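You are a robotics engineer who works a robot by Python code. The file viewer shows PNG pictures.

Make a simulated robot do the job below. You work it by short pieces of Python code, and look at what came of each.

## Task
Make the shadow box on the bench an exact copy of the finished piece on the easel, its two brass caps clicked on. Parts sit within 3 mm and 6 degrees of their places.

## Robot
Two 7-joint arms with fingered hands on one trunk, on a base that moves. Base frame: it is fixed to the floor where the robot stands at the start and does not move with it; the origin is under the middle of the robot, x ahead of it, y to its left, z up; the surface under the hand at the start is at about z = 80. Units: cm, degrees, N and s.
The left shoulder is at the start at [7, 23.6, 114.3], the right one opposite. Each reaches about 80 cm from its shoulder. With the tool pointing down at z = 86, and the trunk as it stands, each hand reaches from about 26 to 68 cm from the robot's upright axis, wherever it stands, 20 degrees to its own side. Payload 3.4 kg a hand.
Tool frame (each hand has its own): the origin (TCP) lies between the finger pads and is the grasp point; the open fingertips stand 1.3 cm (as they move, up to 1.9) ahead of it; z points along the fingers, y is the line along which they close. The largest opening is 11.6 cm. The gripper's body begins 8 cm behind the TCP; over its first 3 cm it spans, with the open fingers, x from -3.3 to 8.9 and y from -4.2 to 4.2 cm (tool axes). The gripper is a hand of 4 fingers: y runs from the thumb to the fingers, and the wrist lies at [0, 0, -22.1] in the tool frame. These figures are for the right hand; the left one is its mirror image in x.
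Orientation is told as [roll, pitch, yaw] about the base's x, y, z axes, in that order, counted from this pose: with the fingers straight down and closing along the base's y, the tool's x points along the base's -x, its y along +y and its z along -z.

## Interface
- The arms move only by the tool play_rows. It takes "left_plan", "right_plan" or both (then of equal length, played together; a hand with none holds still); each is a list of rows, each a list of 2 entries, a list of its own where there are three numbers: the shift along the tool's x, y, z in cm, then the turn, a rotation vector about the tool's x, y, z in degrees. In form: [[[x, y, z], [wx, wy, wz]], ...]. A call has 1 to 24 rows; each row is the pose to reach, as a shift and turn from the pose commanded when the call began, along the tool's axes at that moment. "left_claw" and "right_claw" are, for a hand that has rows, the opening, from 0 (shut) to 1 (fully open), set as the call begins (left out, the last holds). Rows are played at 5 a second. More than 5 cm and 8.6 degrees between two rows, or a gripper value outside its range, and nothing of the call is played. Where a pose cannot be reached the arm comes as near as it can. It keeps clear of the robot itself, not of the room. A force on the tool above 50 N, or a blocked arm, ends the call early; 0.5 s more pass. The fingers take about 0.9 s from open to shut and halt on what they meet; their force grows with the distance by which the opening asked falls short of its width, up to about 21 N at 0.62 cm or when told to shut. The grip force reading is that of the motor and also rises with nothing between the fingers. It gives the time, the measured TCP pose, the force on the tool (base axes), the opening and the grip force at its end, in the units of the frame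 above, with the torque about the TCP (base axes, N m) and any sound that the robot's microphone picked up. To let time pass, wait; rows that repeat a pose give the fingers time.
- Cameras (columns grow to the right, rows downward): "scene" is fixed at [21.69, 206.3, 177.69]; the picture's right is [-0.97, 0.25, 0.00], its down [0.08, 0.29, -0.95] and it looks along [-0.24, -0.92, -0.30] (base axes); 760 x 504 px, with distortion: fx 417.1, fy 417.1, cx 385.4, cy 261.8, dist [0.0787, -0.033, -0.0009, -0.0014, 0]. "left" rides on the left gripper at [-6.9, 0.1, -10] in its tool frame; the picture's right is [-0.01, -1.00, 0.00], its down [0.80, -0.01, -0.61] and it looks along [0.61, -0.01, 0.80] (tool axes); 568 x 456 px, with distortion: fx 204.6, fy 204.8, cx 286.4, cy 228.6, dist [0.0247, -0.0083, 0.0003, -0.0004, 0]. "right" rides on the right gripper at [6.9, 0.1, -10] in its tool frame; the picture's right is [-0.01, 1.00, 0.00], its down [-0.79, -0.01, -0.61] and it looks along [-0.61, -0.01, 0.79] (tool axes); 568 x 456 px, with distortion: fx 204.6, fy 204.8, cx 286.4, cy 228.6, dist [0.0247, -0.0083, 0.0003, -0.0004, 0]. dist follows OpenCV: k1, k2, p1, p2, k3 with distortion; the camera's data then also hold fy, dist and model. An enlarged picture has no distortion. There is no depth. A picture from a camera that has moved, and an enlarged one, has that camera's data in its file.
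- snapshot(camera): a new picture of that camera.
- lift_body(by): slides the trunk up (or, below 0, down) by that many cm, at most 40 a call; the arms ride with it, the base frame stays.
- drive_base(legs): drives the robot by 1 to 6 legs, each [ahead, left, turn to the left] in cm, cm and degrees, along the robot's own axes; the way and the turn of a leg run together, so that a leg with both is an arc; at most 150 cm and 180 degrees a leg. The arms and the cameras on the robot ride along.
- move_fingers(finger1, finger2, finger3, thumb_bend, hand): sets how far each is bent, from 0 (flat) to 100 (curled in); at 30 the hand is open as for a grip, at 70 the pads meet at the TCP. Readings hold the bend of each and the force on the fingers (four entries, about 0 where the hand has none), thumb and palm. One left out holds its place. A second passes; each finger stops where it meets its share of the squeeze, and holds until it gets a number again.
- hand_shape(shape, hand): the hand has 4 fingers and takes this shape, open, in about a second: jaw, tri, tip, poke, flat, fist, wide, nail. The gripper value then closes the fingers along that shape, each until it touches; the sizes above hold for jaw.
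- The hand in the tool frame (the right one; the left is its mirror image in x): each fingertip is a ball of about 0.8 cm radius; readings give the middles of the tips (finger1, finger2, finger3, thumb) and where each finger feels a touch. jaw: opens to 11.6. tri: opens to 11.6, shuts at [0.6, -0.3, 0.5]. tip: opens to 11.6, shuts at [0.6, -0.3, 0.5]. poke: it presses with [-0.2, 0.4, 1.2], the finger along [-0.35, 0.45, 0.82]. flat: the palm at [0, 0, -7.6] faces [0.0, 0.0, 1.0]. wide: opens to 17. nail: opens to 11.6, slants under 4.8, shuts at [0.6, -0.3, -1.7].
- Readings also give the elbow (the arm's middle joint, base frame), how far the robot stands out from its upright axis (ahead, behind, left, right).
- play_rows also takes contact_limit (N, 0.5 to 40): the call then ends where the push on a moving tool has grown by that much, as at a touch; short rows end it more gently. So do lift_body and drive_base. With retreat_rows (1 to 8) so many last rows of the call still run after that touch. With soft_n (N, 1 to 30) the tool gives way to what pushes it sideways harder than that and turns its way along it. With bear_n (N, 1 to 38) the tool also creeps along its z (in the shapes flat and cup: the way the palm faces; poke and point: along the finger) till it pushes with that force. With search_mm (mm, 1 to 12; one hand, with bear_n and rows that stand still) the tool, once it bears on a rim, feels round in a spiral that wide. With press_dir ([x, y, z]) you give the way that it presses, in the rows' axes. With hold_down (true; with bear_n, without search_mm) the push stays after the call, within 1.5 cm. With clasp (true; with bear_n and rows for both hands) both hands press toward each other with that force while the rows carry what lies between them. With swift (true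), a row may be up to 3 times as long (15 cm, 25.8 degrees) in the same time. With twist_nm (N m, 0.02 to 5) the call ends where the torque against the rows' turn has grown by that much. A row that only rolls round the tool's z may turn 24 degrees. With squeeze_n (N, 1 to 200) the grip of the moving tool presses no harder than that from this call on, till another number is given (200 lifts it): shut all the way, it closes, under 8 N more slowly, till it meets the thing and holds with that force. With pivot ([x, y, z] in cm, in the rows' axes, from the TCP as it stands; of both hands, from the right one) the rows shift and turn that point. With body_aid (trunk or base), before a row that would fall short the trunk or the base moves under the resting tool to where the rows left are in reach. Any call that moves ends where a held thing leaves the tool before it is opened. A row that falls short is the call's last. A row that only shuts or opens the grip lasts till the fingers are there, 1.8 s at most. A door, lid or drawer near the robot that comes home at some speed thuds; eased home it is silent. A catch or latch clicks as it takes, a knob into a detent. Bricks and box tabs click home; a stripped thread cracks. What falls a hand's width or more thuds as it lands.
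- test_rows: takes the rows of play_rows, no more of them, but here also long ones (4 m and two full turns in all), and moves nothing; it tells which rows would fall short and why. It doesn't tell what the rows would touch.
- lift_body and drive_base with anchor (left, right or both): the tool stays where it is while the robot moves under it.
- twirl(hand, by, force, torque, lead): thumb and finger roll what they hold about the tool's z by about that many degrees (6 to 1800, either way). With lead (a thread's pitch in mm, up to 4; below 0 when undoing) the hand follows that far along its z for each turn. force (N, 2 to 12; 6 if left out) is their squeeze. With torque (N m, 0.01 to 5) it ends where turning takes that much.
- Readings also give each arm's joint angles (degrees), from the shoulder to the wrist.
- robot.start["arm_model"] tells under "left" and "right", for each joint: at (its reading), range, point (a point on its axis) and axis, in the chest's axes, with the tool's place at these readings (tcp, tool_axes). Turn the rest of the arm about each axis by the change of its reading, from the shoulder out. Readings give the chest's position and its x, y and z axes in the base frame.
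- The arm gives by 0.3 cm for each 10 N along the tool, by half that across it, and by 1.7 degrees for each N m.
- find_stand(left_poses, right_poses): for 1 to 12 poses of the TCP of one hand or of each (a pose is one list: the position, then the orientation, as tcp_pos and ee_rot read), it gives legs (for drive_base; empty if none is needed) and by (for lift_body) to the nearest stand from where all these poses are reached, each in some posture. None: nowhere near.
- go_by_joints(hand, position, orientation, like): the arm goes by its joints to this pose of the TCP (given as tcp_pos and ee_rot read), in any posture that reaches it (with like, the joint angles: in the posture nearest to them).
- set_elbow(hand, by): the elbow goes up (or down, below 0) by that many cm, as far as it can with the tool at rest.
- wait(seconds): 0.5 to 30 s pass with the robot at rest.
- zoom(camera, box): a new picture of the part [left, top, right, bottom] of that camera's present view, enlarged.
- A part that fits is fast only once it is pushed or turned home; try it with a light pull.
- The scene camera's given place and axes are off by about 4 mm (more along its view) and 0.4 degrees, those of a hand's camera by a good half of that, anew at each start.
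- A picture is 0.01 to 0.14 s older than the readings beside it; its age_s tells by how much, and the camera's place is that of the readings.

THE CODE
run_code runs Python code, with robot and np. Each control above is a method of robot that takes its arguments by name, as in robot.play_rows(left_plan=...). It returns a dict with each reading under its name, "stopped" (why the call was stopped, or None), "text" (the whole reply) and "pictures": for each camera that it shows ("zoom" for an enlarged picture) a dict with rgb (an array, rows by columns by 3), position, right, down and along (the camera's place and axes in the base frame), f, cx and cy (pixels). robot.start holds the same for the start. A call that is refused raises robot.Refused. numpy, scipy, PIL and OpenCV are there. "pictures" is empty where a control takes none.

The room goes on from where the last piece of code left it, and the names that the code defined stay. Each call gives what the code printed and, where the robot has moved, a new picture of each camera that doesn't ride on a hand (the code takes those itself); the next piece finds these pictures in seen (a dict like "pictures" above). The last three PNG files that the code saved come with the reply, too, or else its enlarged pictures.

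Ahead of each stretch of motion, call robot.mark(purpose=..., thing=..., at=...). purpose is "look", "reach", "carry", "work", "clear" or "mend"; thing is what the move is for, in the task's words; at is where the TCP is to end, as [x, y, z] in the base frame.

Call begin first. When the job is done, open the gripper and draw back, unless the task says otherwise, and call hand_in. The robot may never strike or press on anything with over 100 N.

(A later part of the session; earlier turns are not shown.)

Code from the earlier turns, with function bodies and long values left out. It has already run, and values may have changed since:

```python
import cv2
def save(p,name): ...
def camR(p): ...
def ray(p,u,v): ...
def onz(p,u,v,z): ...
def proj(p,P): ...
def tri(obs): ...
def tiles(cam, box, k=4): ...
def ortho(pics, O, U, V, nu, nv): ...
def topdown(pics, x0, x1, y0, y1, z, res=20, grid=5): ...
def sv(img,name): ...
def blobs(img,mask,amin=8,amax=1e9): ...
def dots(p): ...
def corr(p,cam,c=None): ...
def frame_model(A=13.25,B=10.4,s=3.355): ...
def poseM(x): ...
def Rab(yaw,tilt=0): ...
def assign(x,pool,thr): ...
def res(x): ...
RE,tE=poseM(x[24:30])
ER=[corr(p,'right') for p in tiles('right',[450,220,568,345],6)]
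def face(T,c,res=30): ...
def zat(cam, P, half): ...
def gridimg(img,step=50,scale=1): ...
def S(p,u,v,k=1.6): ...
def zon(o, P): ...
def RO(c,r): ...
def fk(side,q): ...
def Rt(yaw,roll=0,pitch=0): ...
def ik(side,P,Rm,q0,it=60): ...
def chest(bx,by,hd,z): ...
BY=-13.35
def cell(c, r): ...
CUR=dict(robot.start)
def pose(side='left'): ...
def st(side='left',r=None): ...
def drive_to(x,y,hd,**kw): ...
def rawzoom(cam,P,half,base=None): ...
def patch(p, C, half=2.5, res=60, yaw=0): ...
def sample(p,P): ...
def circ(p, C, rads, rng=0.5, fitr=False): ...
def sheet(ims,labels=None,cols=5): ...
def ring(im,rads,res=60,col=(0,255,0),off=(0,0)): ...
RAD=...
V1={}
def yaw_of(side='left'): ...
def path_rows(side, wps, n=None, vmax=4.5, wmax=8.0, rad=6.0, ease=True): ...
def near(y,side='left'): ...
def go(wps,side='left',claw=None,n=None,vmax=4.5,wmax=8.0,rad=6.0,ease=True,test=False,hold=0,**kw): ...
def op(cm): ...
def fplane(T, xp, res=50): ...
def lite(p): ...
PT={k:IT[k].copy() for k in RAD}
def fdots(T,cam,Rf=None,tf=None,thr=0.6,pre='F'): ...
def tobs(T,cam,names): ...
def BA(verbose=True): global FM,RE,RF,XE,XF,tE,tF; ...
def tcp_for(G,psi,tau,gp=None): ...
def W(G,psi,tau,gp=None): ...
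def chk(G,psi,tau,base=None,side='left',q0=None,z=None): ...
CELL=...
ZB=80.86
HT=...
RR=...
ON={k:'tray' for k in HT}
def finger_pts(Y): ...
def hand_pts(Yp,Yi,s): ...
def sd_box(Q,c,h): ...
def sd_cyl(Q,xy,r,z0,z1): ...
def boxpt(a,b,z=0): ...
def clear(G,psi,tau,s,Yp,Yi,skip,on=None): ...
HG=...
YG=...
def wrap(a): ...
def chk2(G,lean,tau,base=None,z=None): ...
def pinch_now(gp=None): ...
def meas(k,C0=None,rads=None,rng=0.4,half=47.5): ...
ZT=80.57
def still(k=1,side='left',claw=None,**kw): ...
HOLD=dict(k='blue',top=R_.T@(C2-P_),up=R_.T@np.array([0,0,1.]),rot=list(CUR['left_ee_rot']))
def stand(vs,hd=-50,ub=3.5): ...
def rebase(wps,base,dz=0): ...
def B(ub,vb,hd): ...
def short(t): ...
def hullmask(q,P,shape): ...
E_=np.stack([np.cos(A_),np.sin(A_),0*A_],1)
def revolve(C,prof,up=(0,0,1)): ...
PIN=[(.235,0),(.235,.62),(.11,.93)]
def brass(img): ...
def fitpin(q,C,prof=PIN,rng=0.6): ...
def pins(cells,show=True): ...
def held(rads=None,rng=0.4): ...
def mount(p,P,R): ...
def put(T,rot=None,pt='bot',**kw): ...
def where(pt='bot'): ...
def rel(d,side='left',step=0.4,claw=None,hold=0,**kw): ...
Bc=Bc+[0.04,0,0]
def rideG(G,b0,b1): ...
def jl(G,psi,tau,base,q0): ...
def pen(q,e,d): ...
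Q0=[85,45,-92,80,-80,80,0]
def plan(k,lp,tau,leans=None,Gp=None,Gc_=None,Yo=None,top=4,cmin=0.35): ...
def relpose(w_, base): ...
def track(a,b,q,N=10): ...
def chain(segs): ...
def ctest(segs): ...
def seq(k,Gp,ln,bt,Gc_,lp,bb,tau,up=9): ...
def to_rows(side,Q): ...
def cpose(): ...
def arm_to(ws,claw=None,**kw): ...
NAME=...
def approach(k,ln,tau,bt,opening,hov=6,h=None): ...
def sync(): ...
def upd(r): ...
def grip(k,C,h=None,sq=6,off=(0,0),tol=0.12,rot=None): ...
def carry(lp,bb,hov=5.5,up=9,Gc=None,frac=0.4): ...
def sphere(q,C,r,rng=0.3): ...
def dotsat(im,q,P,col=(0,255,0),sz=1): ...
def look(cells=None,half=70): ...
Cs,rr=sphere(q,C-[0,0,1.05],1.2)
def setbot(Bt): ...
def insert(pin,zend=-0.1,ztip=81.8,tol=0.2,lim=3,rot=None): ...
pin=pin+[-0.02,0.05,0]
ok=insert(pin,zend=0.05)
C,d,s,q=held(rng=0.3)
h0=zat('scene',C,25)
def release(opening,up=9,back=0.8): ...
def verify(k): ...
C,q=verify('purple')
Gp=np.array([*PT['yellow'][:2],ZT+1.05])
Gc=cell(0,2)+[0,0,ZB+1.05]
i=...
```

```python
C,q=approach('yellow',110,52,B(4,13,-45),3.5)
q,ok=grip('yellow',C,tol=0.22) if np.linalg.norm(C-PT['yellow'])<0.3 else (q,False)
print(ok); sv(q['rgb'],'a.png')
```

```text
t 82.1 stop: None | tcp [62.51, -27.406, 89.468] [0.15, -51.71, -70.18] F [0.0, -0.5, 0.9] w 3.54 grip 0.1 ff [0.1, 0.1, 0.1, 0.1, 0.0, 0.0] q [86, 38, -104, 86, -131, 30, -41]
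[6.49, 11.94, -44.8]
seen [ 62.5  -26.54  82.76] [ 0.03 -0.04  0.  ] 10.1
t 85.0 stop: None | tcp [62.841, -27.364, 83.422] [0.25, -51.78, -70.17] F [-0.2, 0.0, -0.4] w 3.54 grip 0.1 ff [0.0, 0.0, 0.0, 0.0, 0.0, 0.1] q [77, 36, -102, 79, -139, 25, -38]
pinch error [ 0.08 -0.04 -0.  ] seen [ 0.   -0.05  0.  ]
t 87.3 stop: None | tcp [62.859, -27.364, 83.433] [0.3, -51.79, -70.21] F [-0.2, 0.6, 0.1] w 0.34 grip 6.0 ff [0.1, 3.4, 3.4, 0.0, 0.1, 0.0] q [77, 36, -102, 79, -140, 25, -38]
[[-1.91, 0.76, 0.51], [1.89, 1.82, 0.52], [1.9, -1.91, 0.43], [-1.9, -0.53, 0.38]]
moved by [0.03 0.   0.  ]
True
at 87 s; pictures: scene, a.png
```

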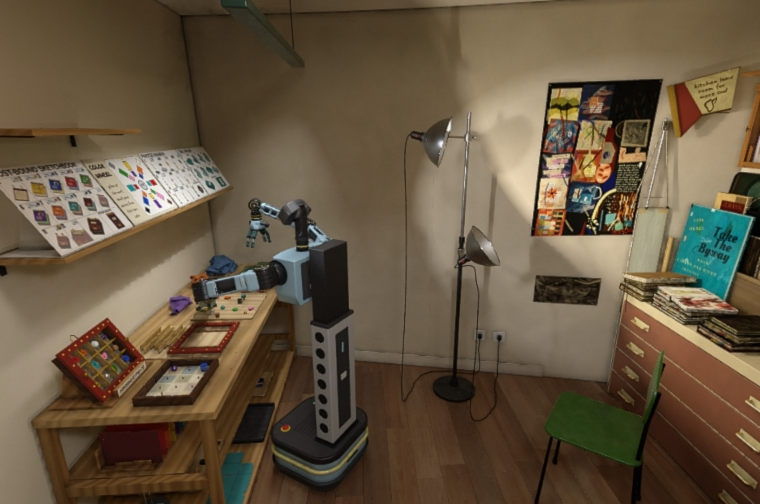

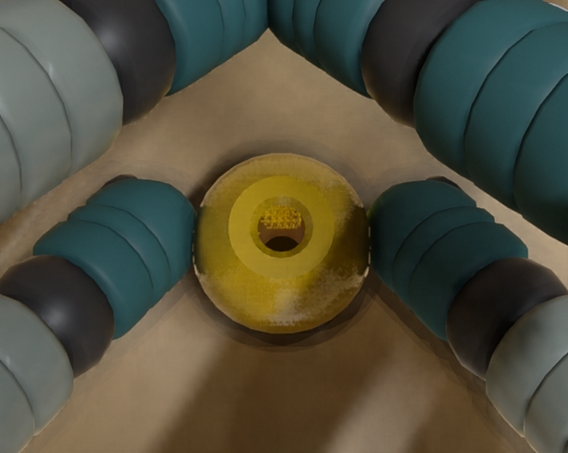

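```python
ok=carry(315,B(5,22,-15),hov=5,up=7.5)
if ok:
    pin,C,q=look(); Cs,rr=sphere(q,C-[0,0,1.05],1.2); print('centre',Cs,rr,'lean',np.degrees((C-Cs)[:2]/1.05))
    qq=zat('left',C-[0,0,3],110); im=qq['rgb'].copy(); dotsat(im,qq,C+E_*.67); dotsat(im,qq,revolve(pin+[0,0,ZB],PIN),(255,0,0),0); sv(im,'a.png')
```

```text
t 90.1 stop: None | tcp [64.158, -9.358, 90.913] [-0.5, -51.78, -5.14] F [-0.2, -0.6, 0.3] w 0.22 grip 5.5 ff [0.1, 4.9, 4.9, 0.1, 0.1, 0.0] q [77, 44, -93, 110, -153, 97, 17]
[9.18, 20.53, -14.8] None
t 95.4 stop: None | tcp [58.579, 55.27, 88.725] [-0.05, -51.5, 121.55] F [-0.4, 0.4, 0.0] w 0.25 grip 6.3 ff [0.0, 4.8, 4.7, 0.1, 0.0, 0.0] q [97, 53, -123, 84, -96, 113, 74]
(0, 1) [ 0.03 -0.03] 0.98 | (0, 2) [-0.02  0.03] 9.84 | (1, 2) [ 0.05 -0.02] 0.97 | 
top [59.1  54.52 88.05] shift in hand [ 0.04 -0.05  0.  ] 15.8 pin offset [ 0.04 -0.02  0.  ]
centre [59.08923063 54.5449375  87.01004296] 1.2 lean [ 0.78641507 -1.61527621]
at 95 s; pictures: scene, a.png
```

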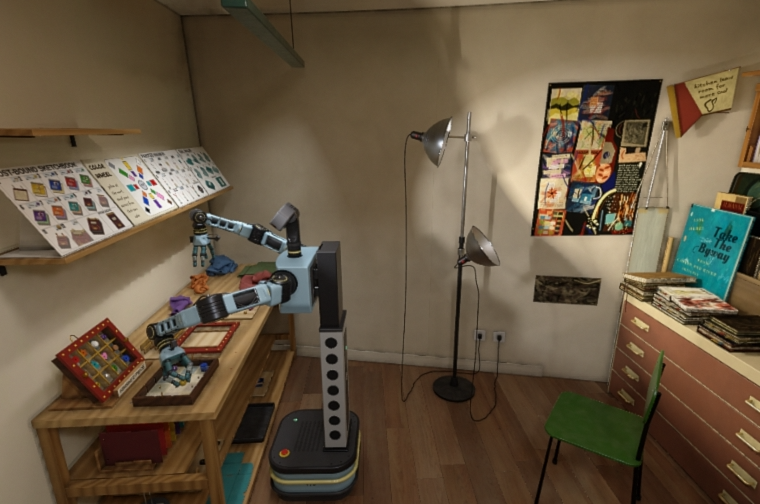

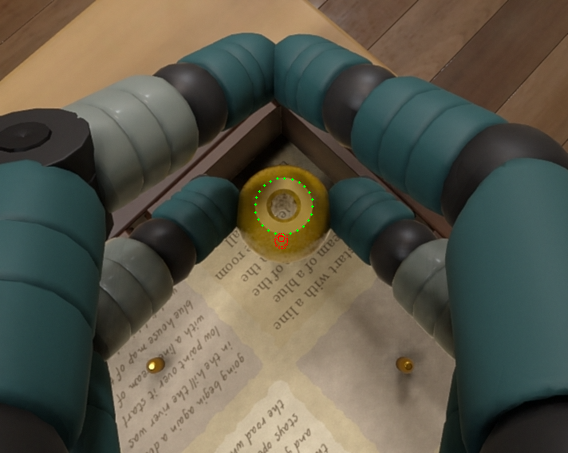

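```python
setbot(2*Cs-C); ok=insert(pin,zend=0.08); print(ok)
C,d,s,q=held(rng=0.3); print(d); sv(q['rgb'],'a.png')
```

```text
t 97.4 stop: None | tcp [58.408, 55.308, 85.041] [-0.01, -51.61, 121.44] F [-0.4, 0.1, 0.2] w 0.25 grip 6.3 ff [0.0, 4.9, 4.8, 0.0, 0.1, 0.0] q [92, 51, -124, 80, -96, 109, 75]
above the pin, off by [-0.03  0.02] z 82.28
t 99.0 stop: None | tcp [58.426, 55.434, 83.605] [0.06, -51.51, 121.49] F [-0.6, 0.5, 0.2] w 0.25 grip 5.7 ff [0.0, 5.0, 5.0, 0.0, 0.0, 0.1] q [90, 50, -124, 79, -96, 107, 75]
end: off by [-0.01  0.14] over the floor -0.01
True
[-0.005 -0.005  0.   ]
at 99 s; pictures: scene, a.png
```

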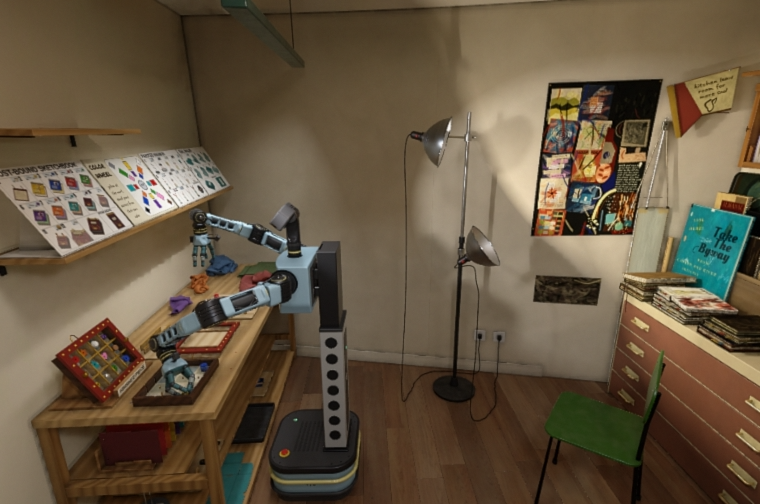

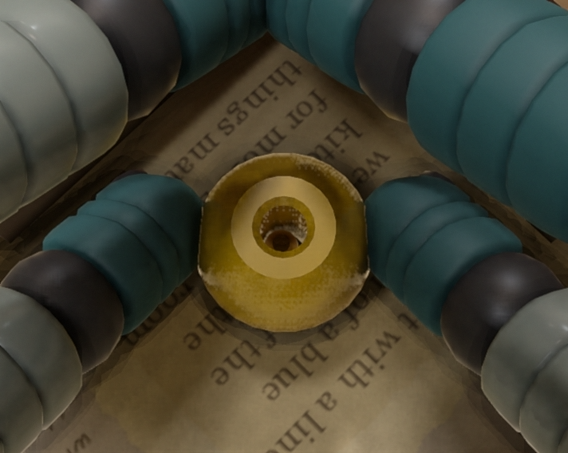

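```python
release(2.9,up=7.5); C,q=verify('yellow')
HG['red']=1.8
pl=plan('red',225,45)
```

```text
t 99.9 stop: None | tcp [58.423, 55.436, 83.592] [0.04, -51.46, 121.51] F [0.2, -0.6, 0.6] w 2.93 grip 0.1 ff [0.0, 0.0, 0.0, 0.0, 0.0, 0.1] q [90, 50, -124, 79, -96, 107, 75]
t 101.4 stop: None | tcp [58.882, 54.674, 91.096] [-0.16, -51.35, 121.54] F [-0.7, -0.3, 0.2] w 2.95 grip 0.0 ff [0.0, 0.0, 0.1, 0.0, 0.1, 0.0] q [103, 53, -126, 86, -93, 115, 74]
yellow top off by [ 0.09 -0.02  0.  ] 16.6
22 140 (2.48, 'star') (4, -2, -45) (5, 29, -15) [84, 17, -104, 68, -135, 54, -13] 51 [78, 68, -97, 113, -147, 82, 13] 36
24 120 (1.58, 'star') (4, -2, -45) (5, 29, -15) [78, 26, -94, 71, -130, 42, -41] 50 [78, 68, -97, 113, -147, 82, 13] 36
25 160 (3.64, 'star') (4, -2, -45) (5, 29, -15) [86, 5, -110, 54, -129, 65, 2] 54 [78, 68, -97, 113, -147, 82, 13] 36
25 180 (2.75, 'star') (4, -12, -45) (5, 29, -15) [90, 16, -114, 71, -127, 80, 22] 50 [78, 68, -97, 113, -147, 82, 13] 36
at 101 s; pictures: scene, a.png
```

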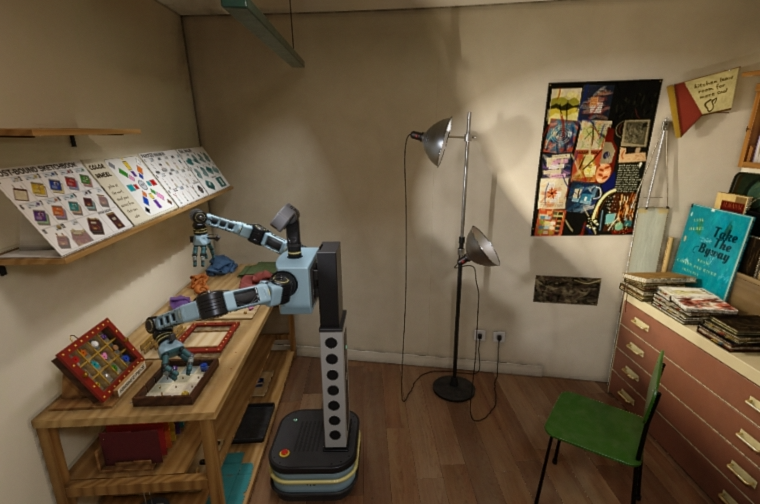

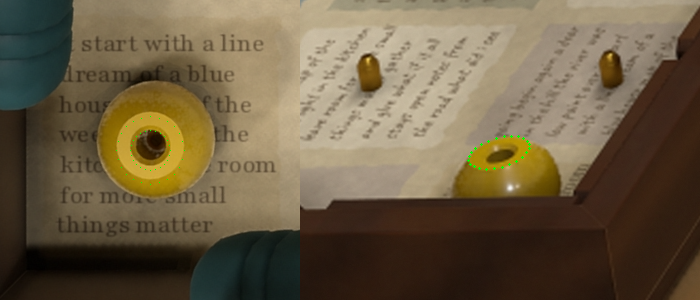

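```python
Gp=np.array([*PT['red'][:2],ZT+1.8]); Gc=cell(0,0)+[0,0,ZB+1.8]
t,i=ctest(seq('red',Gp,140,B(4,-4,-45),Gc,225,B(5,24,-15),45)); print(t,i)
if t.startswith('every'):
    C,q=approach('red',140,45,B(4,-4,-45),3.8)
    q,ok=grip('red',C,tol=0.25,sq=7) if np.linalg.norm(C-PT['red'])<0.3 else (q,False)
    print(ok); sv(q['rgb'],'a.png')
```

```text
every row is in reach [(-131, [96, 21, -116, 76, -127, 52, -7]), (0, [86, 19, -113, 71, -136, 50, -5]), (0, [94, 24, -107, 78, -128, 58, -13]), (42, [95, 77, -106, 115, -139, 79, 4]), (0, [80, 72, -105, 108, -149, 71, 13])]
t 109.0 stop: None | tcp [59.79, -45.084, 89.877] [-0.03, -45.2, -39.7] F [-0.3, -0.3, 0.1] w 3.86 grip 0.0 ff [0.1, 0.0, 0.0, 0.1, 0.1, 0.0] q [100, 20, -122, 78, -126, 50, -2]
[3.1, -4.51, -45.3]
seen [ 58.95 -44.39  83.16] [-0.08  0.13  0.  ] 11.3
t 111.8 stop: None | tcp [59.793, -45.24, 84.157] [0.04, -45.2, -39.88] F [-0.3, 1.3, -0.9] w 3.86 grip 0.0 ff [0.0, 0.0, 0.1, 0.1, 0.0, 0.0] q [93, 17, -124, 73, -132, 46, 3]
pinch error [ 0.02 -0.03  0.09] seen [ 0.07 -0.19  0.  ]
t 114.1 stop: None | tcp [59.782, -45.224, 84.158] [0.02, -45.2, -39.89] F [0.4, -0.2, 0.0] w 0.66 grip 6.9 ff [0.0, 6.1, 6.1, 0.1, 0.1, 0.0] q [93, 17, -124, 73, -132, 46, 3]
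[[-1.95, 0.59, 0.42], [1.97, 1.78, 0.4], [1.87, -1.91, 0.37], [-1.97, -0.47, 0.41]]
moved by [-0.11 -0.09  0.  ]
True
at 114 s; pictures: scene, a.png
```

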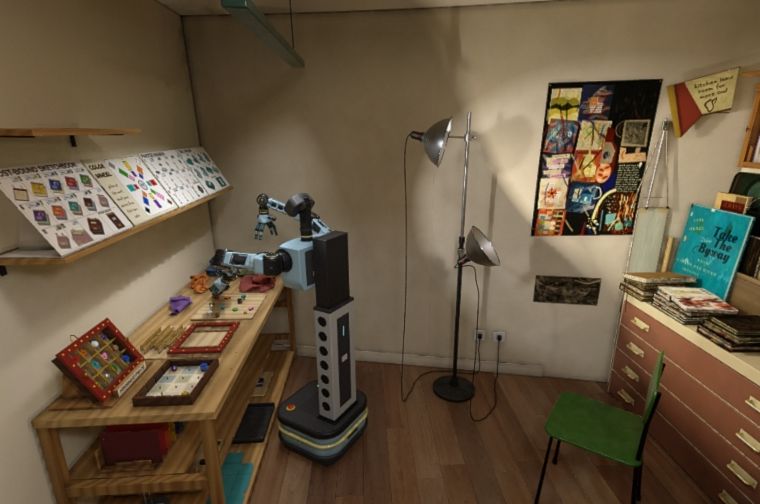

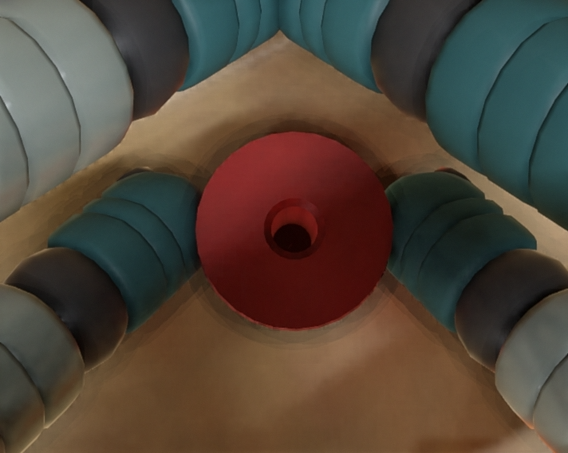

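```python
ok=carry(225,B(5,24,-15),hov=5,up=8)
if ok:
    pin,C,q=look(); Cb,sb=circ(q,C-[0,0,2.45],[0.29],0.25); print('lower opening',Cb,sb,'pin',pin)
    qq=zat('left',C,45); im=qq['rgb'].copy(); dotsat(im,qq,C+E_*1.3); dotsat(im,qq,Cb+E_*.29); dotsat(im,qq,revolve(pin+[0,0,ZB],PIN),(0,255,255),0); sv(im,'a.png')
```

```text
t 115.9 stop: None | tcp [64.48, -31.086, 92.27] [0.36, -45.0, -23.93] F [0.7, -0.5, 0.5] w 0.65 grip 6.7 ff [0.0, 6.0, 6.0, 0.0, 0.0, 0.0] q [108, 42, -124, 102, -131, 64, 8]
[9.84, 22.86, -15.2] None
t 121.2 stop: None | tcp [71.394, 52.517, 89.583] [-0.22, -45.07, 31.71] F [-0.2, -0.1, -0.4] w 0.65 grip 6.7 ff [0.0, 6.0, 6.1, 0.0, 0.0, 0.0] q [108, 74, -128, 115, -142, 73, 12]
(0, 0) [0.38 0.74] 0.02 | (0, 1) [-0.1   0.03] 1.0 | (1, 0) [-0.1   0.04] 0.98 | (1, 1) [-0.1   0.04] 0.97 | 
top [70.59 51.88 88.59] shift in hand [0.   0.02 0.  ] 14.2 pin offset [-0.1   0.04  0.  ]
lower opening [70.69560191 51.95939681 86.14142808] 7.9610343 pin [70.4656918  51.88175231  0.        ]
at 121 s; pictures: scene, a.png
```

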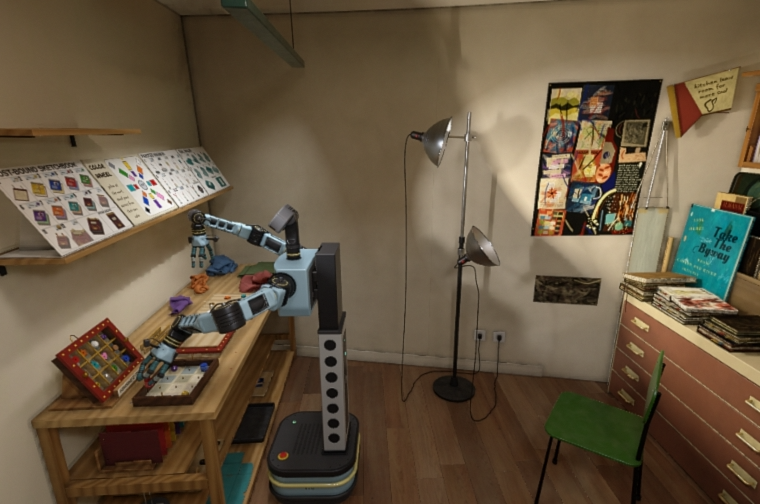

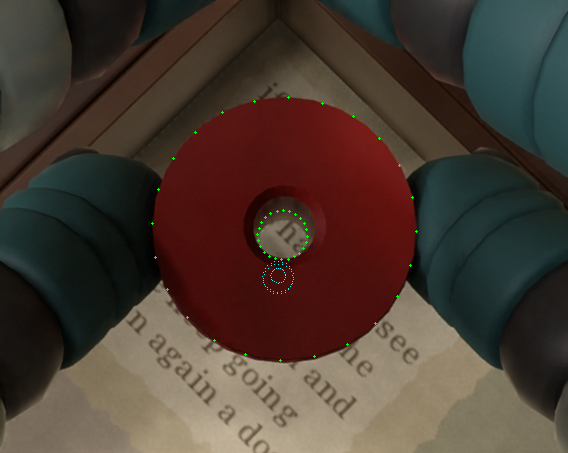

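```python
setbot([C[0]+0.02,C[1]+0.015,C[2]-2.6]); ok=insert(pin,zend=0.0); print(ok)
C,d,s,q=held(rng=0.3); print(d); sv(q['rgb'],'a.png')
```

```text
t 125.5 stop: None | tcp [71.273, 52.515, 85.709] [-0.1, -45.24, 31.74] F [-0.4, -0.1, -0.2] w 0.65 grip 7.1 ff [0.1, 6.1, 6.1, 0.1, 0.0, 0.1] q [102, 72, -127, 112, -146, 71, 17]
above the pin, off by [0.03 0.02] z 82.11
t 127.3 stop: None | tcp [71.317, 52.393, 84.51] [-0.2, -45.27, 31.72] F [0.0, -0.3, 0.7] w 0.65 grip 7.2 ff [0.0, 6.0, 6.1, 0.1, 0.0, 0.1] q [100, 71, -128, 111, -147, 70, 19]
end: off by [ 0.08 -0.1 ] over the floor 0.05
True
[-0.005  0.015  0.   ]
at 127 s; pictures: scene, a.png
```

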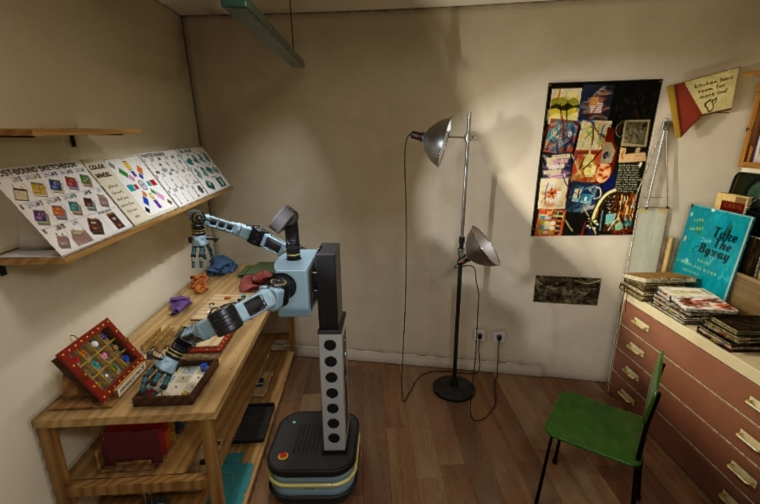

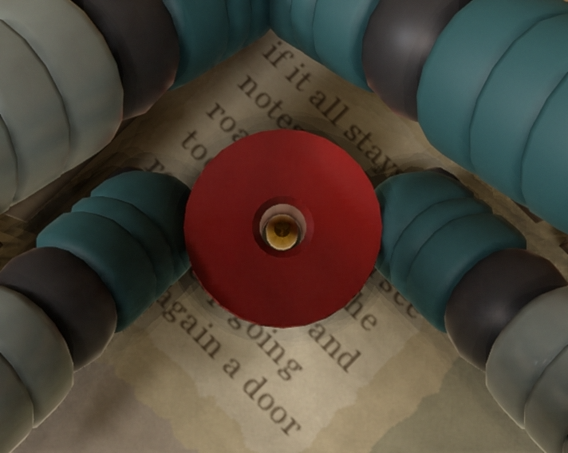

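```python
release(3.2,up=8); C,q=verify('red')
Lb=robot.snapshot(camera='left')['pictures']['left']; save(Lb,'l.png')
Gg=tE+RE@np.array([-9,0,-3.2]); qq=zat('left',Gg,47.5); qs=zat('scene',Gg,20); qr=[p for p in ER]
def fpatch(p,a,b,c,h=2.5,res=60): return ortho(p,tE+RE@np.array([a-h,b+h,c]),RE[:,0]/res,-RE[:,1]/res,int(2*h*res),int(2*h*res))
sv(sheet([np.clip(fpatch(p,-9,0,-3.2).astype(float)*1.8,0,255).astype(np.uint8) for p in (qq,qs,qr)]),'b.png')
```

```text
t 128.3 stop: None | tcp [71.3, 52.397, 84.499] [-0.22, -45.23, 31.75] F [0.0, 0.4, 0.0] w 3.17 grip 0.0 ff [0.0, 0.1, 0.1, 0.0, 0.0, 0.0] q [100, 71, -128, 111, -147, 70, 19]
t 129.8 stop: None | tcp [70.406, 51.941, 92.501] [-0.12, -45.03, 31.78] F [-0.2, -0.2, -0.3] w 3.17 grip 0.0 ff [0.0, 0.1, 0.0, 0.0, 0.0, 0.0] q [108, 77, -121, 119, -140, 79, 8]
red top off by [-0.17  0.05  0.  ] 13.2
at 130 s; pictures: scene, a.png, l.png, b.png
```

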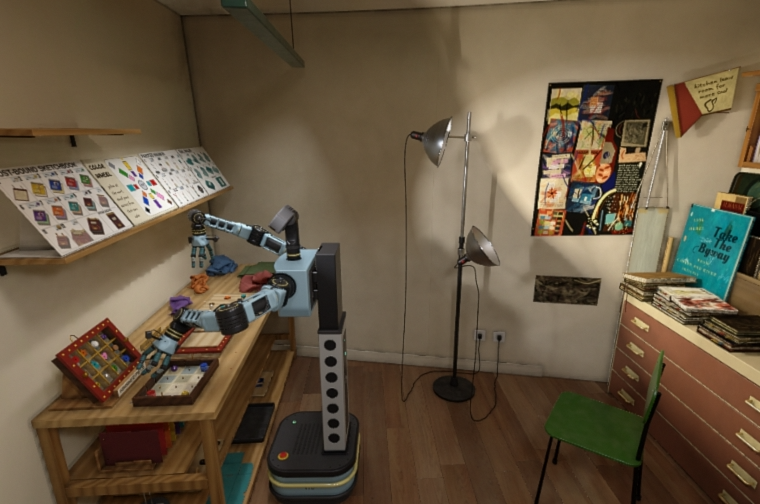

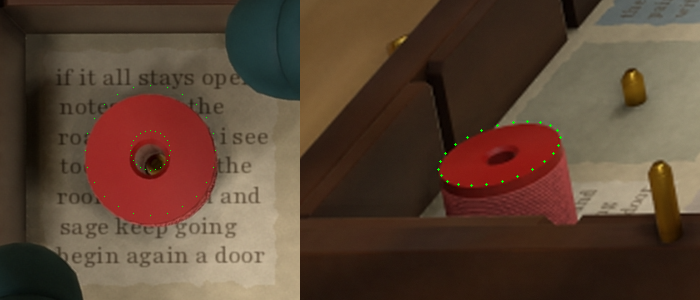

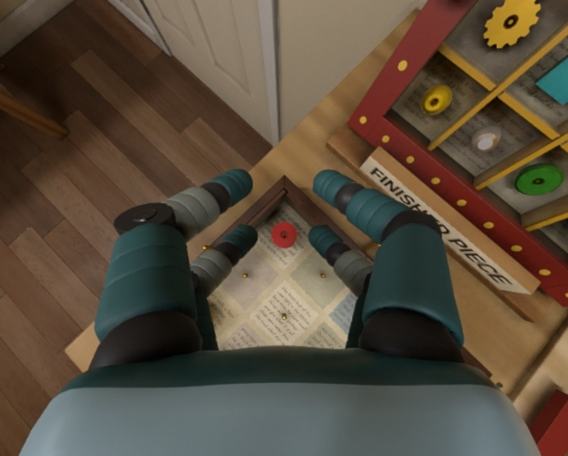

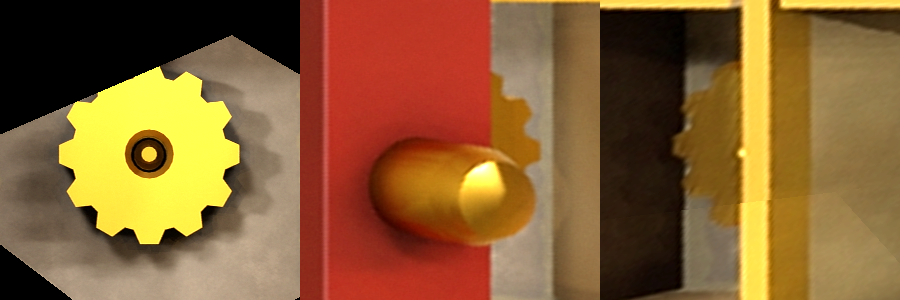

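```python
def polypts(V,step=0.12):
    V=np.array(V,float); P=[];N=[]
    for a,b in zip(V,np.roll(V,-1,0)):
        l=np.linalg.norm(b-a); m=max(1,int(round(l/step))); t=(b-a)/l
        for s in (np.arange(m)+.5)/m: P.append(a+(b-a)*s); N.append([t[1],-t[0]])
    return np.array(P),np.array(N)
an=np.radians(np.arange(10)*36)
POLY={'star':[((1.9,.95)[i%2]*np.sin(a),(1.9,.95)[i%2]*np.cos(a)) for i,a in enumerate(an)],
      'house':[(0,1.75),(1.3,.5),(1.3,-1.6),(-1.3,-1.6),(-1.3,.5)],
      'gear':[(r*np.sin(np.radians(30*i+a)),r*np.cos(np.radians(30*i+a))) for i in range(12) for a,r in ((-9,1.27),(-5.5,1.5),(5.5,1.5),(9,1.27))]}
def place2(P2,C,up):
    y=np.radians(up); return np.array(C)+P2[:,:1]*np.array([np.sin(y),-np.cos(y),0])+P2[:,1:]*np.array([np.cos(y),np.sin(y),0])
def fitpoly(q,k,C,up,rng=0.25,arng=12):
    P2,N2=polypts(POLY[k]); P2=np.vstack([P2,E_[:,:2]*.39]); N2=np.vstack([N2,E_[:,:2]]); C=np.array(C,float)
    for rg_,stp,ar,ast in ((rng,0.04,arng,2),(0.04,0.01,2,0.33)):
        g=np.arange(-rg_,rg_+1e-6,stp); cs=C+np.stack(np.meshgrid(g,g,[0]),-1).reshape(-1,3); best=None
        for a in up+np.arange(-ar,ar+1e-6,ast):
            A=sample(q,cs[:,None]+place2(P2-N2*.035,[0,0,0],a)); Bq=sample(q,cs[:,None]+place2(P2+N2*.035,[0,0,0],a))
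            s=np.sqrt(np.linalg.norm(A-Bq,axis=-1)+2).mean(1)
            if best is None or s.max()>best[0]: best=(s.max(),cs[s.argmax()],a)
        _,C,up=best
    return C,up,best[0]
def showpoly(q,k,C,up,half=2.6,res=60,view=None):
    view=up if view is None else view; im=patch(q,C,half,res,view).copy(); P2,_=polypts(POLY[k],.15); W_=(place2(P2,[0,0,0],up))@Rab(view)
    for a,b,_ in W_: cv2.circle(im,(int(round((half+a)*res)),int(round((half-b)*res))),0,(0,255,0),1)
    return im
UP={}; ims=[]
for k,u0 in (('star',22.7),('house',88.7),('gear',-5)):
    q=corr(V1[k][0],'left'); C,UP[k],s=fitpoly(q,k,PT[k],u0); print(k,np.round(C-PT[k],2),UP[k],s); ims.append(showpoly(q,k,C,UP[k]))
sv(sheet(ims),'a.png')
q=corr(V1['heart'][0],'left'); Ch=PT['heart']+[0.07,-0.03,0]; sv(gridimg(patch(q,Ch,2.5,100,146)),'b.png')
```

```text
star [-0.05  0.    0.  ] 23.67 8.740143
house [-0.02  0.    0.  ] 88.68 9.081779
gear [-0.05 -0.03  0.  ] -6.359999999999999 9.892948
at 130 s; pictures: a.png, b.png
```

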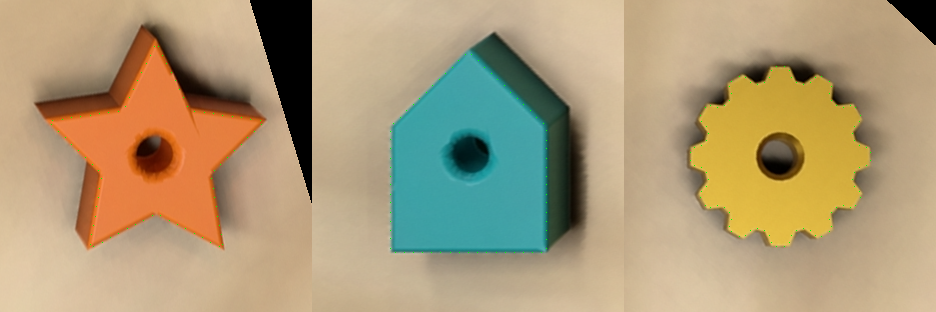

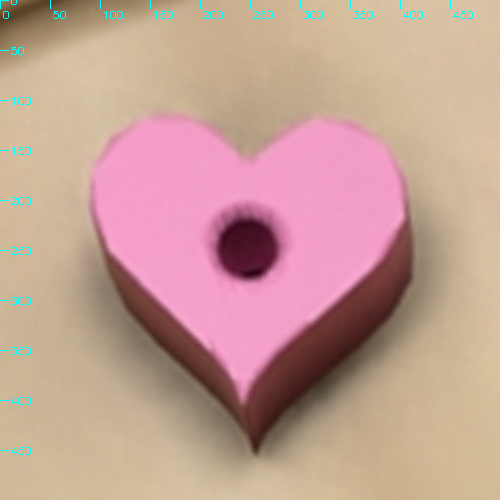

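```python
hh=[(0,.82),(.3,1.08),(.65,1.26),(1.0,1.24),(1.35,1.03),(1.55,.7),(1.58,.3),(1.35,-.1),(.85,-.58),(.35,-1.05),(.12,-1.35),(0,-1.65)]
POLY['heart']=hh+[(-a,b) for a,b in hh[-2:0:-1]]
C,UP['heart'],s=fitpoly(q,'heart',Ch,144.8); print(C-PT['heart'],UP['heart'],s); PT['heart']=C
OFFG={'star':(0,-0.59),'house':(0,-0.3),'heart':(0,0.5)}
YG.update({'star':1.8,'house':2.1,'heart':2.38,'gear':2.2})
def opt(k,lp,tau,leans=None,top=2):
    o=OFFG.get(k,(0,0)); Gc=cell(*CELL[k])+place2(np.array([o]),[0,0,ZB+HG[k]],BY)[0]
    print('==',k,lp,tau,'in box',clear(Gc,lp+BY+180,-tau,1,YG[k]+.35,YG[k]+.35,k))
    if k in('house','heart'): leans=[(UP[k]+lp)%360]
    if k=='star': leans=[(UP[k]+lp+72*j)%360 for j in range(5)]
    if k=='gear': leans=[(UP[k]+lp+30*j)%360 for j in range(12)]
    Gp=np.array([*PT[k][:2],ZT+HG[k]])
    if k in('house','heart'): Gp=Gp+place2(np.array([o]),[0,0,0],UP[k])[0]
    return plan(k,lp,tau,[round(l,1) for l in leans] if leans else None,Gp,Gc,top=top,cmin=0.2)
for a in [('star',180,55),('star',0,20),('gear',105,20),('gear',255,55),('house',180,35),('house',0,30),('heart',180,35),('heart',0,30),('green',180,25)]: opt(*a)
sv(np.zeros((8,8,3),np.uint8),'a.png')
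```

```text
[ 0.   -0.03  0.  ] 144.78 8.480831
== star 180 55 in box (0.85, 'wall')
35 131.7 (1.38, 'house') (4, 8, -45) (5, 15, -15) [82, 2, -110, 60, -148, 50, -1] 52 [72, 96, -101, 110, -159, 16, -20] 37
48 203.7 (2.16, 'house') (4, -12, -45) (5, 15, -15) [88, -2, -121, 59, -117, 100, 43] 53 [72, 96, -101, 110, -159, 16, -20] 37
== star 0 20 in box (0.43, 'red')
25 167.7 (1.9, 'floor') (4, -12, -45) (4, 15, -28) [88, 27, -102, 80, -110, 76, 0] 47 [78, 74, -90, 61, -87, 99, 91] 52
27 239.7 (1.9, 'floor') (4, -22, -45) (4, 15, -28) [91, 34, -106, 80, -97, 93, 61] 47 [78, 74, -90, 61, -87, 99, 91] 52
== gear 105 20 in box (0.16, 'wall')
26 128.6 (1.59, 'thimble') (4, -2, -45) (5, 43, -15) [83, 29, -94, 67, -104, 64, -54] 51 [71, 67, -82, 107, -88, 67, -127] 39
26 98.6 (1.87, 'floor') (4, -2, -45) (5, 36, -15) [80, 31, -89, 63, -94, 63, -94] 52 [69, 75, -80, 103, -82, 68, -139] 40
== gear 255 55 in box (0.16, 'wall')
18 128.6 (0.23, 'thimble') (4, 8, -45) (5, 15, -15) [76, 26, -99, 78, -156, 46, -11] 48 [74, 75, -99, 107, -152, 93, 30] 39
23 98.6 (2.19, 'thimble') (4, 8, -45) (5, 15, -15) [70, 33, -88, 71, -110, 22, -82] 50 [74, 75, -99, 107, -152, 93, 30] 39
== house 180 35 in box (2.12, 'pins')
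49 268.7 (1.7, 'cap2') (4, -22, -45) (5, 43, -15) [91, 18, -111, 72, -79, 105, 95] 50 [74, 60, -95, 129, -142, 73, -9] 30
== house 0 30 in box (1.98, 'pins')
32 88.7 (2.5, 'floor') (4, -2, -45) (5, 22, -15) [80, 23, -93, 83, -107, 53, -73] 47 [85, 54, -100, 67, -80, 105, 105] 51
== heart 180 35 in box (1.74, 'pins')
33 324.8 (1.04, 'cap1') (4, 8, -45) (5, 43, -15) [82, 9, -98, 58, -62, 97, 148] 53 [82, 46, -102, 124, -140, 76, 0] 32
== heart 0 30 in box (1.99, 'pins')
17 144.8 (0.82, 'cap1') (4, 18, -45) (4, 22, -28) [92, 0, -109, 85, -117, 76, 13] 46 [80, 72, -93, 82, -79, 104, 115] 47
== green 180 25 in box (0.27, 'blue')
20 120 (1.53, 'tealbead') (4, 18, -45) (5, 43, -15) [86, 14, -100, 78, -113, 63, -33] 48 [84, 48, -102, 131, -129, 80, 1] 29
21 140 (2.18, 'floor') (4, 18, -45) (5, 43, -15) [88, 8, -104, 74, -113, 70, -11] 49 [84, 48, -102, 131, -129, 80, 1] 29
at 130 s; pictures: a.png
```

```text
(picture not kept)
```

```python
def measp(k,C0,up0,half=47.5,rng=0.25,arng=8):
    q=corr(rawzoom('left',C0,half),'left'); C,up,s=fitpoly(q,k,C0,up0,rng,arng); return C,up,s,q
def approachp(k,lp,tau,bt,opening,j=0,hov=6):
    sym={'star':72,'gear':30}.get(k,0); up=UP[k]+sym*j; ln=up+lp; o=OFFG.get(k,(0,0))
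    Gp=place2(np.array([o]),[*PT[k][:2],ZT+HG[k]],up)[0]; print('lean',ln%360,'clear',clear(Gp,ln+180,-tau,1,opening/2+.8,opening/2+.8,k))
    robot.mark(purpose='reach',thing=NAME[k],at=tcp_for(Gp,ln+180,-tau).round(1).tolist())
    if bt is not None: drive_to(*bt)
    r=arm_to([W(Gp+[0,0,hov],ln+180,-tau)],claw=op(opening)); st(); print(CUR['robot x, y, heading'])
    C,u2,s,q=measp(k,PT[k],up); print('seen',np.round(C,2),np.round(C-PT[k],2),round(u2-up,1),round(s,1)); return C,u2,q,r is not None
def gripp(k,C,up,lp,tau,sq=6,h=None):
    o=OFFG.get(k,(0,0)); G=place2(np.array([o]),[C[0],C[1],ZT+(h or HG[k])],up)[0]
    go([W(G,near(up+lp+180),-tau)],vmax=1.5,contact_limit=2.5); st()
    C2,u2,s,q=measp(k,C,up,60); G=place2(np.array([o]),[C2[0],C2[1],G[2]],u2)[0]; d=pinch_now()-G; print('pinch error',np.round(d,2),'seen',np.round(C2-C,2),round(u2-up,1))
    if np.linalg.norm(d[:2])>0.3 or d[2]>0.15: return q,False
    return closep(k,C2,u2,sq)
def closep(k,C2,u2,sq=6):
    still(1,claw=0,squeeze_n=sq); st(); print(CUR['left_fingertips'])
    C3,u3,s,q=measp(k,C2,u2,60,0.35,14); P,R=pose(); print('moved by',np.round(C3-C2,2),round(u3-u2,1))
    HOLD.clear(); HOLD.update(k=k,top=R.T@(C3-P),bot=R.T@(C3-[0,0,HT[k]]-P),rot=list(CUR['left_ee_rot']),C=C3,dup=wrap(u3-yaw_of())); return q,True
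HG.update(gear=.83,green=.83)
Gp=np.array([*PT['gear'][:2],ZT+.85]); Gc=cell(0,1)+[0,0,ZB+.85]
t,i=ctest(seq('gear',Gp,113.6,B(4,7,-45),Gc,270,B(5,18,-15),55)); print(t,i)
if t.startswith('every'):
    C,up,q,ok=approachp('gear',270,55,B(4,7,-45),3.9,j=-5)
    sv(showpoly(q,'gear',C,up),'a.png')
```

```text
every row is in reach [(-68, [85, 34, -106, 83, -143, 30, -26]), (0, [72, 31, -96, 76, -151, 28, -28]), (0, [79, 36, -92, 85, -138, 37, -39]), (113, [75, 67, -89, 103, -143, 113, 33]), (0, [70, 62, -97, 95, -144, 103, 41])]
lean 113.63999999999999 clear (1.21, 'thimble')
t 135.7 stop: None | tcp [61.044, -35.62, 89.2] [-0.15, -55.11, -66.14] F [-0.7, -0.4, 0.8] w 3.81 grip 0.0 ff [0.0, 0.0, 0.1, 0.0, 0.0, 0.0] q [95, 32, -119, 86, -147, 27, -11]
[5.71, 5.72, -45.2]
seen [ 60.58 -35.01  81.61] [ 0.08 -0.06  0.  ] -0.0 5.6
at 136 s; pictures: scene, a.png
```

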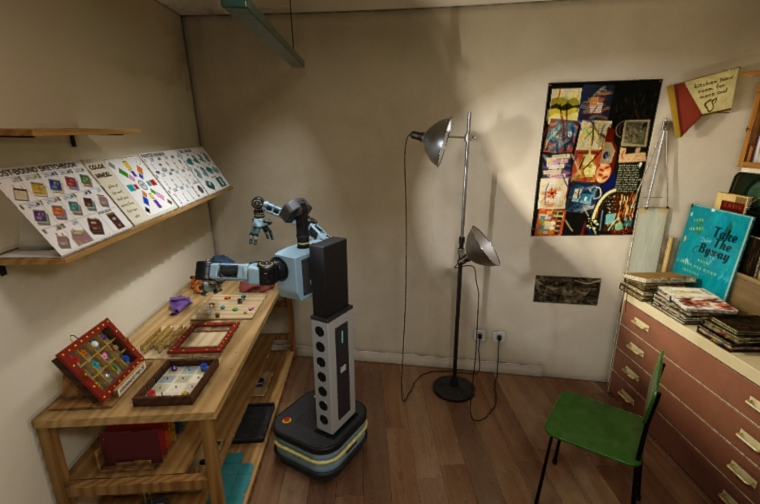

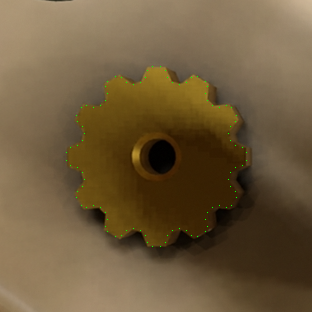

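```python
q,ok=gripp('gear',C,up,270,55,h=0.8); print(ok,pinch_now()[2]-ZT); sv(q['rgb'],'a.png')
```

```text
t 138.6 stop: None | tcp [60.592, -35.642, 83.168] [-0.29, -55.08, -66.09] F [0.0, 0.3, 1.1] w 3.81 grip 0.1 ff [0.1, 0.4, 0.0, 0.1, 0.0, 0.1] q [83, 30, -114, 79, -159, 26, -6]
pinch error [-0.08 -0.02 -0.05] seen [-0.18  0.01  0.  ] -0.0
t 143.8 stop: None | tcp [60.601, -35.63, 83.168] [-0.24, -55.08, -66.08] F [0.0, -0.1, 1.2] w 0.74 grip 5.8 ff [0.0, 6.0, 5.5, 0.0, 0.0, 0.0] q [83, 30, -114, 79, -159, 26, -6]
[[-1.84, 0.39, 0.39], [1.88, 2.04, 0.51], [1.95, -2.07, 0.45], [-1.91, -0.78, 0.44]]
moved by [-0.09 -0.04  0.  ] -0.0
True 0.7538774404489601
at 144 s; pictures: scene, a.png
```

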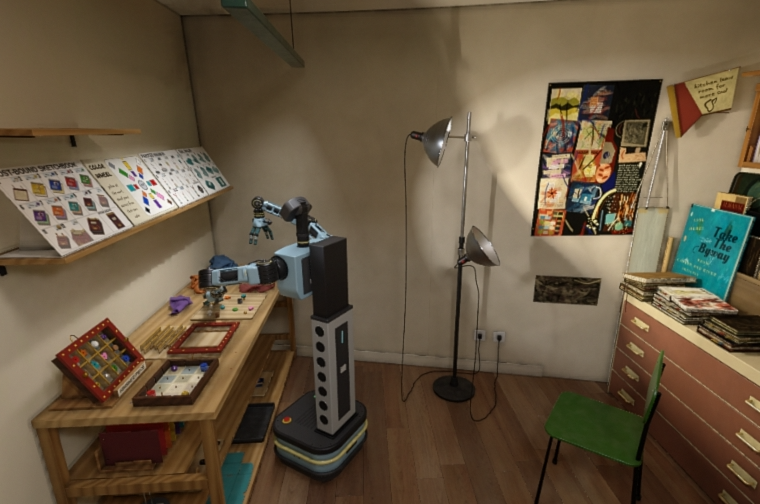

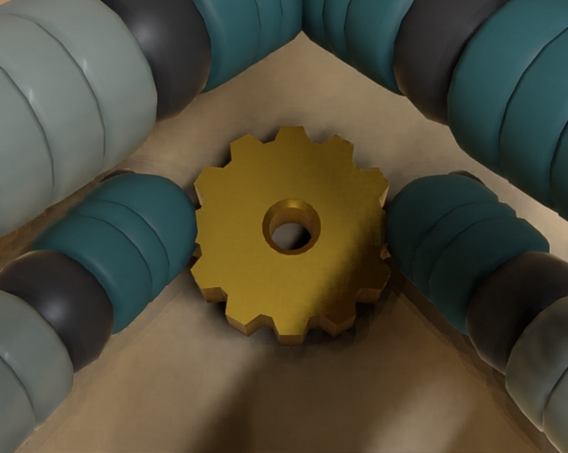

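```python
def handmask(q):
    P,R=pose(); m=np.zeros(q['rgb'].shape[:2],np.uint8)
    for t in CUR['left_fingertips']:
        F=finger_pts(abs(t[1])); Q=np.c_[np.full(len(F),np.sign(t[0])*1.9),F[:,0]*np.sign(t[1]),F[:,1]]@R.T+P
        for c,r in zip(Q,F[:,2]):
            dep=(c-q['position'])@q['along']; uv=proj(q,c); cv2.circle(m,tuple(np.clip(uv,-3000,3000).astype(int)),int((r+.3)*q['f']/dep*1.1),1,-1)
    return m>0
def floorpatch(Cc,half=5,res=30,withheld=True):
    q=corr(rawzoom('left',[Cc[0],Cc[1],ZB],95),'left'); m=handmask(q)
    if withheld: m|=hullmask(q,revolve(where(),[(RR[HOLD['k']]+.3,-.1),(RR[HOLD['k']]+.3,HT[HOLD['k']]+.1)]),m.shape)
    for k,c in CELL.items():
        pr=[(RR[k]+.2,0),(RR[k]+.2,HT[k])] if ON[k]=='box' else [(.45,0),(.45,1.1)]; Pp=revolve(cell(*c)+[0,0,ZB],pr)
        if ((Pp-q['position'])@q['along']).min()>3: m|=hullmask(q,Pp,m.shape)
    qm=dict(lite(q)); qm['rgb']=np.repeat((~m)[...,None].astype(np.uint8)*255,3,2)
    C0=[Cc[0],Cc[1],ZB]; im=patch(q,C0,half,res,BY).astype(np.float32).mean(2); ok=patch(qm,C0,half,res,BY)[...,0]>250
    N=im.shape[0]; g=(np.arange(N)/res-half); ab=(np.array(Cc)-Bc)@Rab(BY); ok&=(np.abs(g[None,:]+ab[0])<11.4)&(np.abs(-g[:,None]+ab[1])<8.4)
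    l=np.log(im+8); hp=np.clip(cv2.GaussianBlur(l,(0,0),0.8)-cv2.GaussianBlur(l,(0,0),3),-.1,.1); ok=cv2.erode(ok.astype(np.uint8),np.ones((7,7)))>0
    return hp*ok,ok
def regist(A,Bm,res=30,m=12):
    a,ma=A; b,mb=Bm; cc=lambda x,y: cv2.matchTemplate(np.pad(y.astype(np.float32),m),x.astype(np.float32),cv2.TM_CCORR)
    s=cc(a,b)/np.sqrt(cc(a*a,mb)*cc(ma,b*b)+1e-9); i,j=np.unravel_index(s.argmax(),s.shape)
    sub=lambda l,c,r: 0.5*(l-r)/(l-2*c+r)
    di=sub(*s[i-1:i+2,j]) if 0<i<2*m else 0; dj=sub(*s[i,j-1:j+2]) if 0<j<2*m else 0
    return Rab(BY)@np.array([(j+dj-m)/res,-(i+di-m)/res,0]),float(s.max()),int((ma&mb).sum())
def insert(pin,zend=0.0,ztip=81.8,tol=0.17,lim=3,rot=None):
    pin0=np.array([pin[0],pin[1],0.]); A=floorpatch(pin0)
    def now():
        sh,s,nn=regist(A,floorpatch(pin0)); print('  floor seen shifted',np.round(sh[:2],2),round(s,2),nn); return pin0+(sh if s>0.45 else 0)
    put(pin0+[0,0,ztip+0.4],rot=rot,vmax=2.0,contact_limit=4); st(); pin=now(); d=pin-where(); print('above the pin, off by',np.round(-d[:2],2),'z',round(where()[2],2))
    if CUR['stopped']: return False
    if np.linalg.norm(d[:2])>tol:
        rel([d[0]*.8,d[1]*.8,-0.15]); pin=now(); d=pin-where(); print('then off by',np.round(-d[:2],2),'z',round(where()[2],2))
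        if np.linalg.norm(d[:2])>tol+0.06: return False
    rel([d[0]*.6,d[1]*.6,ZB+zend-where()[2]],step=0.25,contact_limit=lim); st(); pin=now(); print('end: off by',np.round((where()-pin)[:2],2),'over the floor',round(where()[2]-ZB,2))
    return where()[2]-ZB<max(zend,0)+0.3
def lookp():
    k=HOLD['k']; c0=CELL[k]; filled=[CELL[j] for j in CELL if ON[j]=='box']
    po=pins([(c,r) for c in range(4) for r in range(3) if (c,r) not in filled and abs(c-c0[0])<=2])
    dd=np.array([po[c]-cell(*c) for c in po]); off=np.median(dd,0)*[1,1,0] if len(dd) else np.zeros(3)
    C0=where('top'); u0=yaw_of()+HOLD['dup']; C,up,s,q=measp(k,C0,u0,60); P,R=pose(); HOLD['top']=R.T@(C-P); setbot(C-[0,0,HT[k]]); HOLD['dup']=wrap(up-yaw_of())
    sym={'star':72,'gear':30}.get(k,360); err=(up-BY+sym/2)%sym-sym/2
    print('shift in hand',np.round(C-C0,2),round(up-u0,1),round(s,1),'turn off by',round(err,1),'pin offset',np.round(off,2))
    pin=cell(*c0)+off; qq=zat('left',C-[0,0,2],90); im=qq['rgb'].copy(); dotsat(im,qq,place2(polypts(POLY[k],.2)[0],C,up),sz=0); dotsat(im,qq,revolve(pin+[0,0,ZB],PIN),(255,0,0),0); sv(im,'a.png')
    e=list(CUR['left_ee_rot']); return pin,[HOLD['rot'][0],HOLD['rot'][1],e[2]-err]
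ok=carry(270,B(5,17,-15),hov=5,up=7.5)
if ok: pin,rot=lookp()
```

```text
t 146.1 stop: None | tcp [65.987, -17.07, 90.961] [0.46, -55.12, -21.77] F [0.8, 0.2, 0.0] w 0.74 grip 6.1 ff [0.1, 5.0, 5.1, 0.1, 0.1, 0.0] q [93, 50, -114, 113, -154, 76, 15]
[8.31, 16.11, -14.7] None
t 152.0 stop: None | tcp [64.788, 53.732, 88.391] [0.03, -54.98, 76.68] F [-0.2, 0.1, -1.2] w 0.74 grip 6.1 ff [0.0, 5.1, 5.1, 0.0, 0.0, 0.0] q [88, 66, -111, 101, -138, 104, 41]
(0, 1) [0.   0.01] 9.85 | (1, 1) [ 0.04 -0.1 ] 0.99 | 
shift in hand [0.   0.05 0.  ] 0.3 7.6 turn off by -0.0 pin offset [ 0.04 -0.1   0.  ]
at 152 s; pictures: scene, a.png
```

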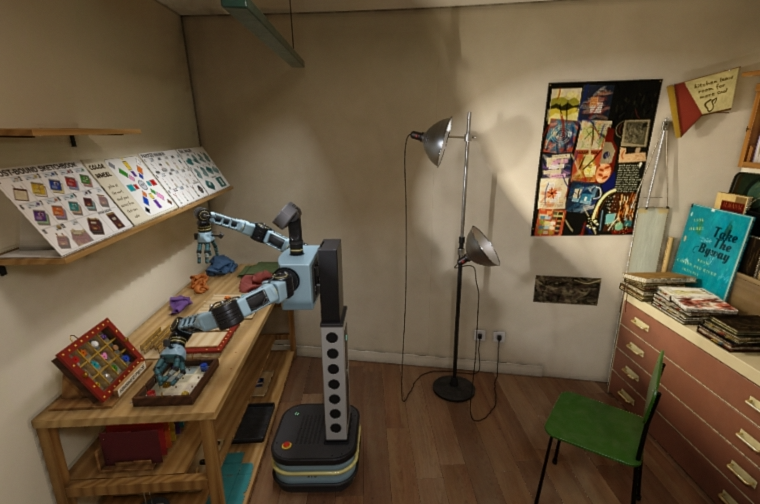

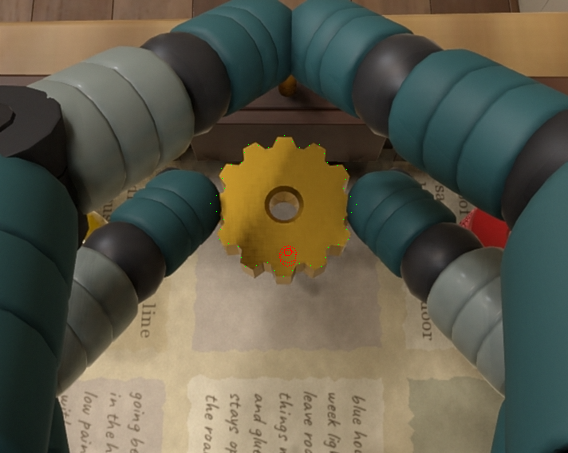

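```python
ok=insert(pin,zend=0.08,rot=rot); print(ok)
q=zat('left',where('top'),60); sv(q['rgb'],'a.png')
```

```text
t 156.5 stop: None | tcp [64.794, 53.765, 84.771] [-0.0, -55.11, 76.61] F [-0.3, -0.9, -1.0] w 0.74 grip 5.5 ff [0.1, 5.1, 5.1, 0.1, 0.0, 0.1] q [83, 63, -112, 97, -138, 101, 44]
  floor seen shifted [-0.1   0.06] 0.87 19553
above the pin, off by [ 0.01 -0.02] z 82.22
t 158.4 stop: None | tcp [64.734, 53.847, 83.381] [-0.09, -54.98, 76.74] F [0.0, 0.4, -0.5] w 0.74 grip 5.9 ff [0.0, 5.1, 5.1, 0.0, 0.1, 0.0] q [82, 62, -112, 95, -139, 99, 45]
  floor seen shifted [-0.14  0.08] 0.7 15405
end: off by [-0.01  0.04] over the floor -0.03
True
at 159 s; pictures: scene, a.png
```

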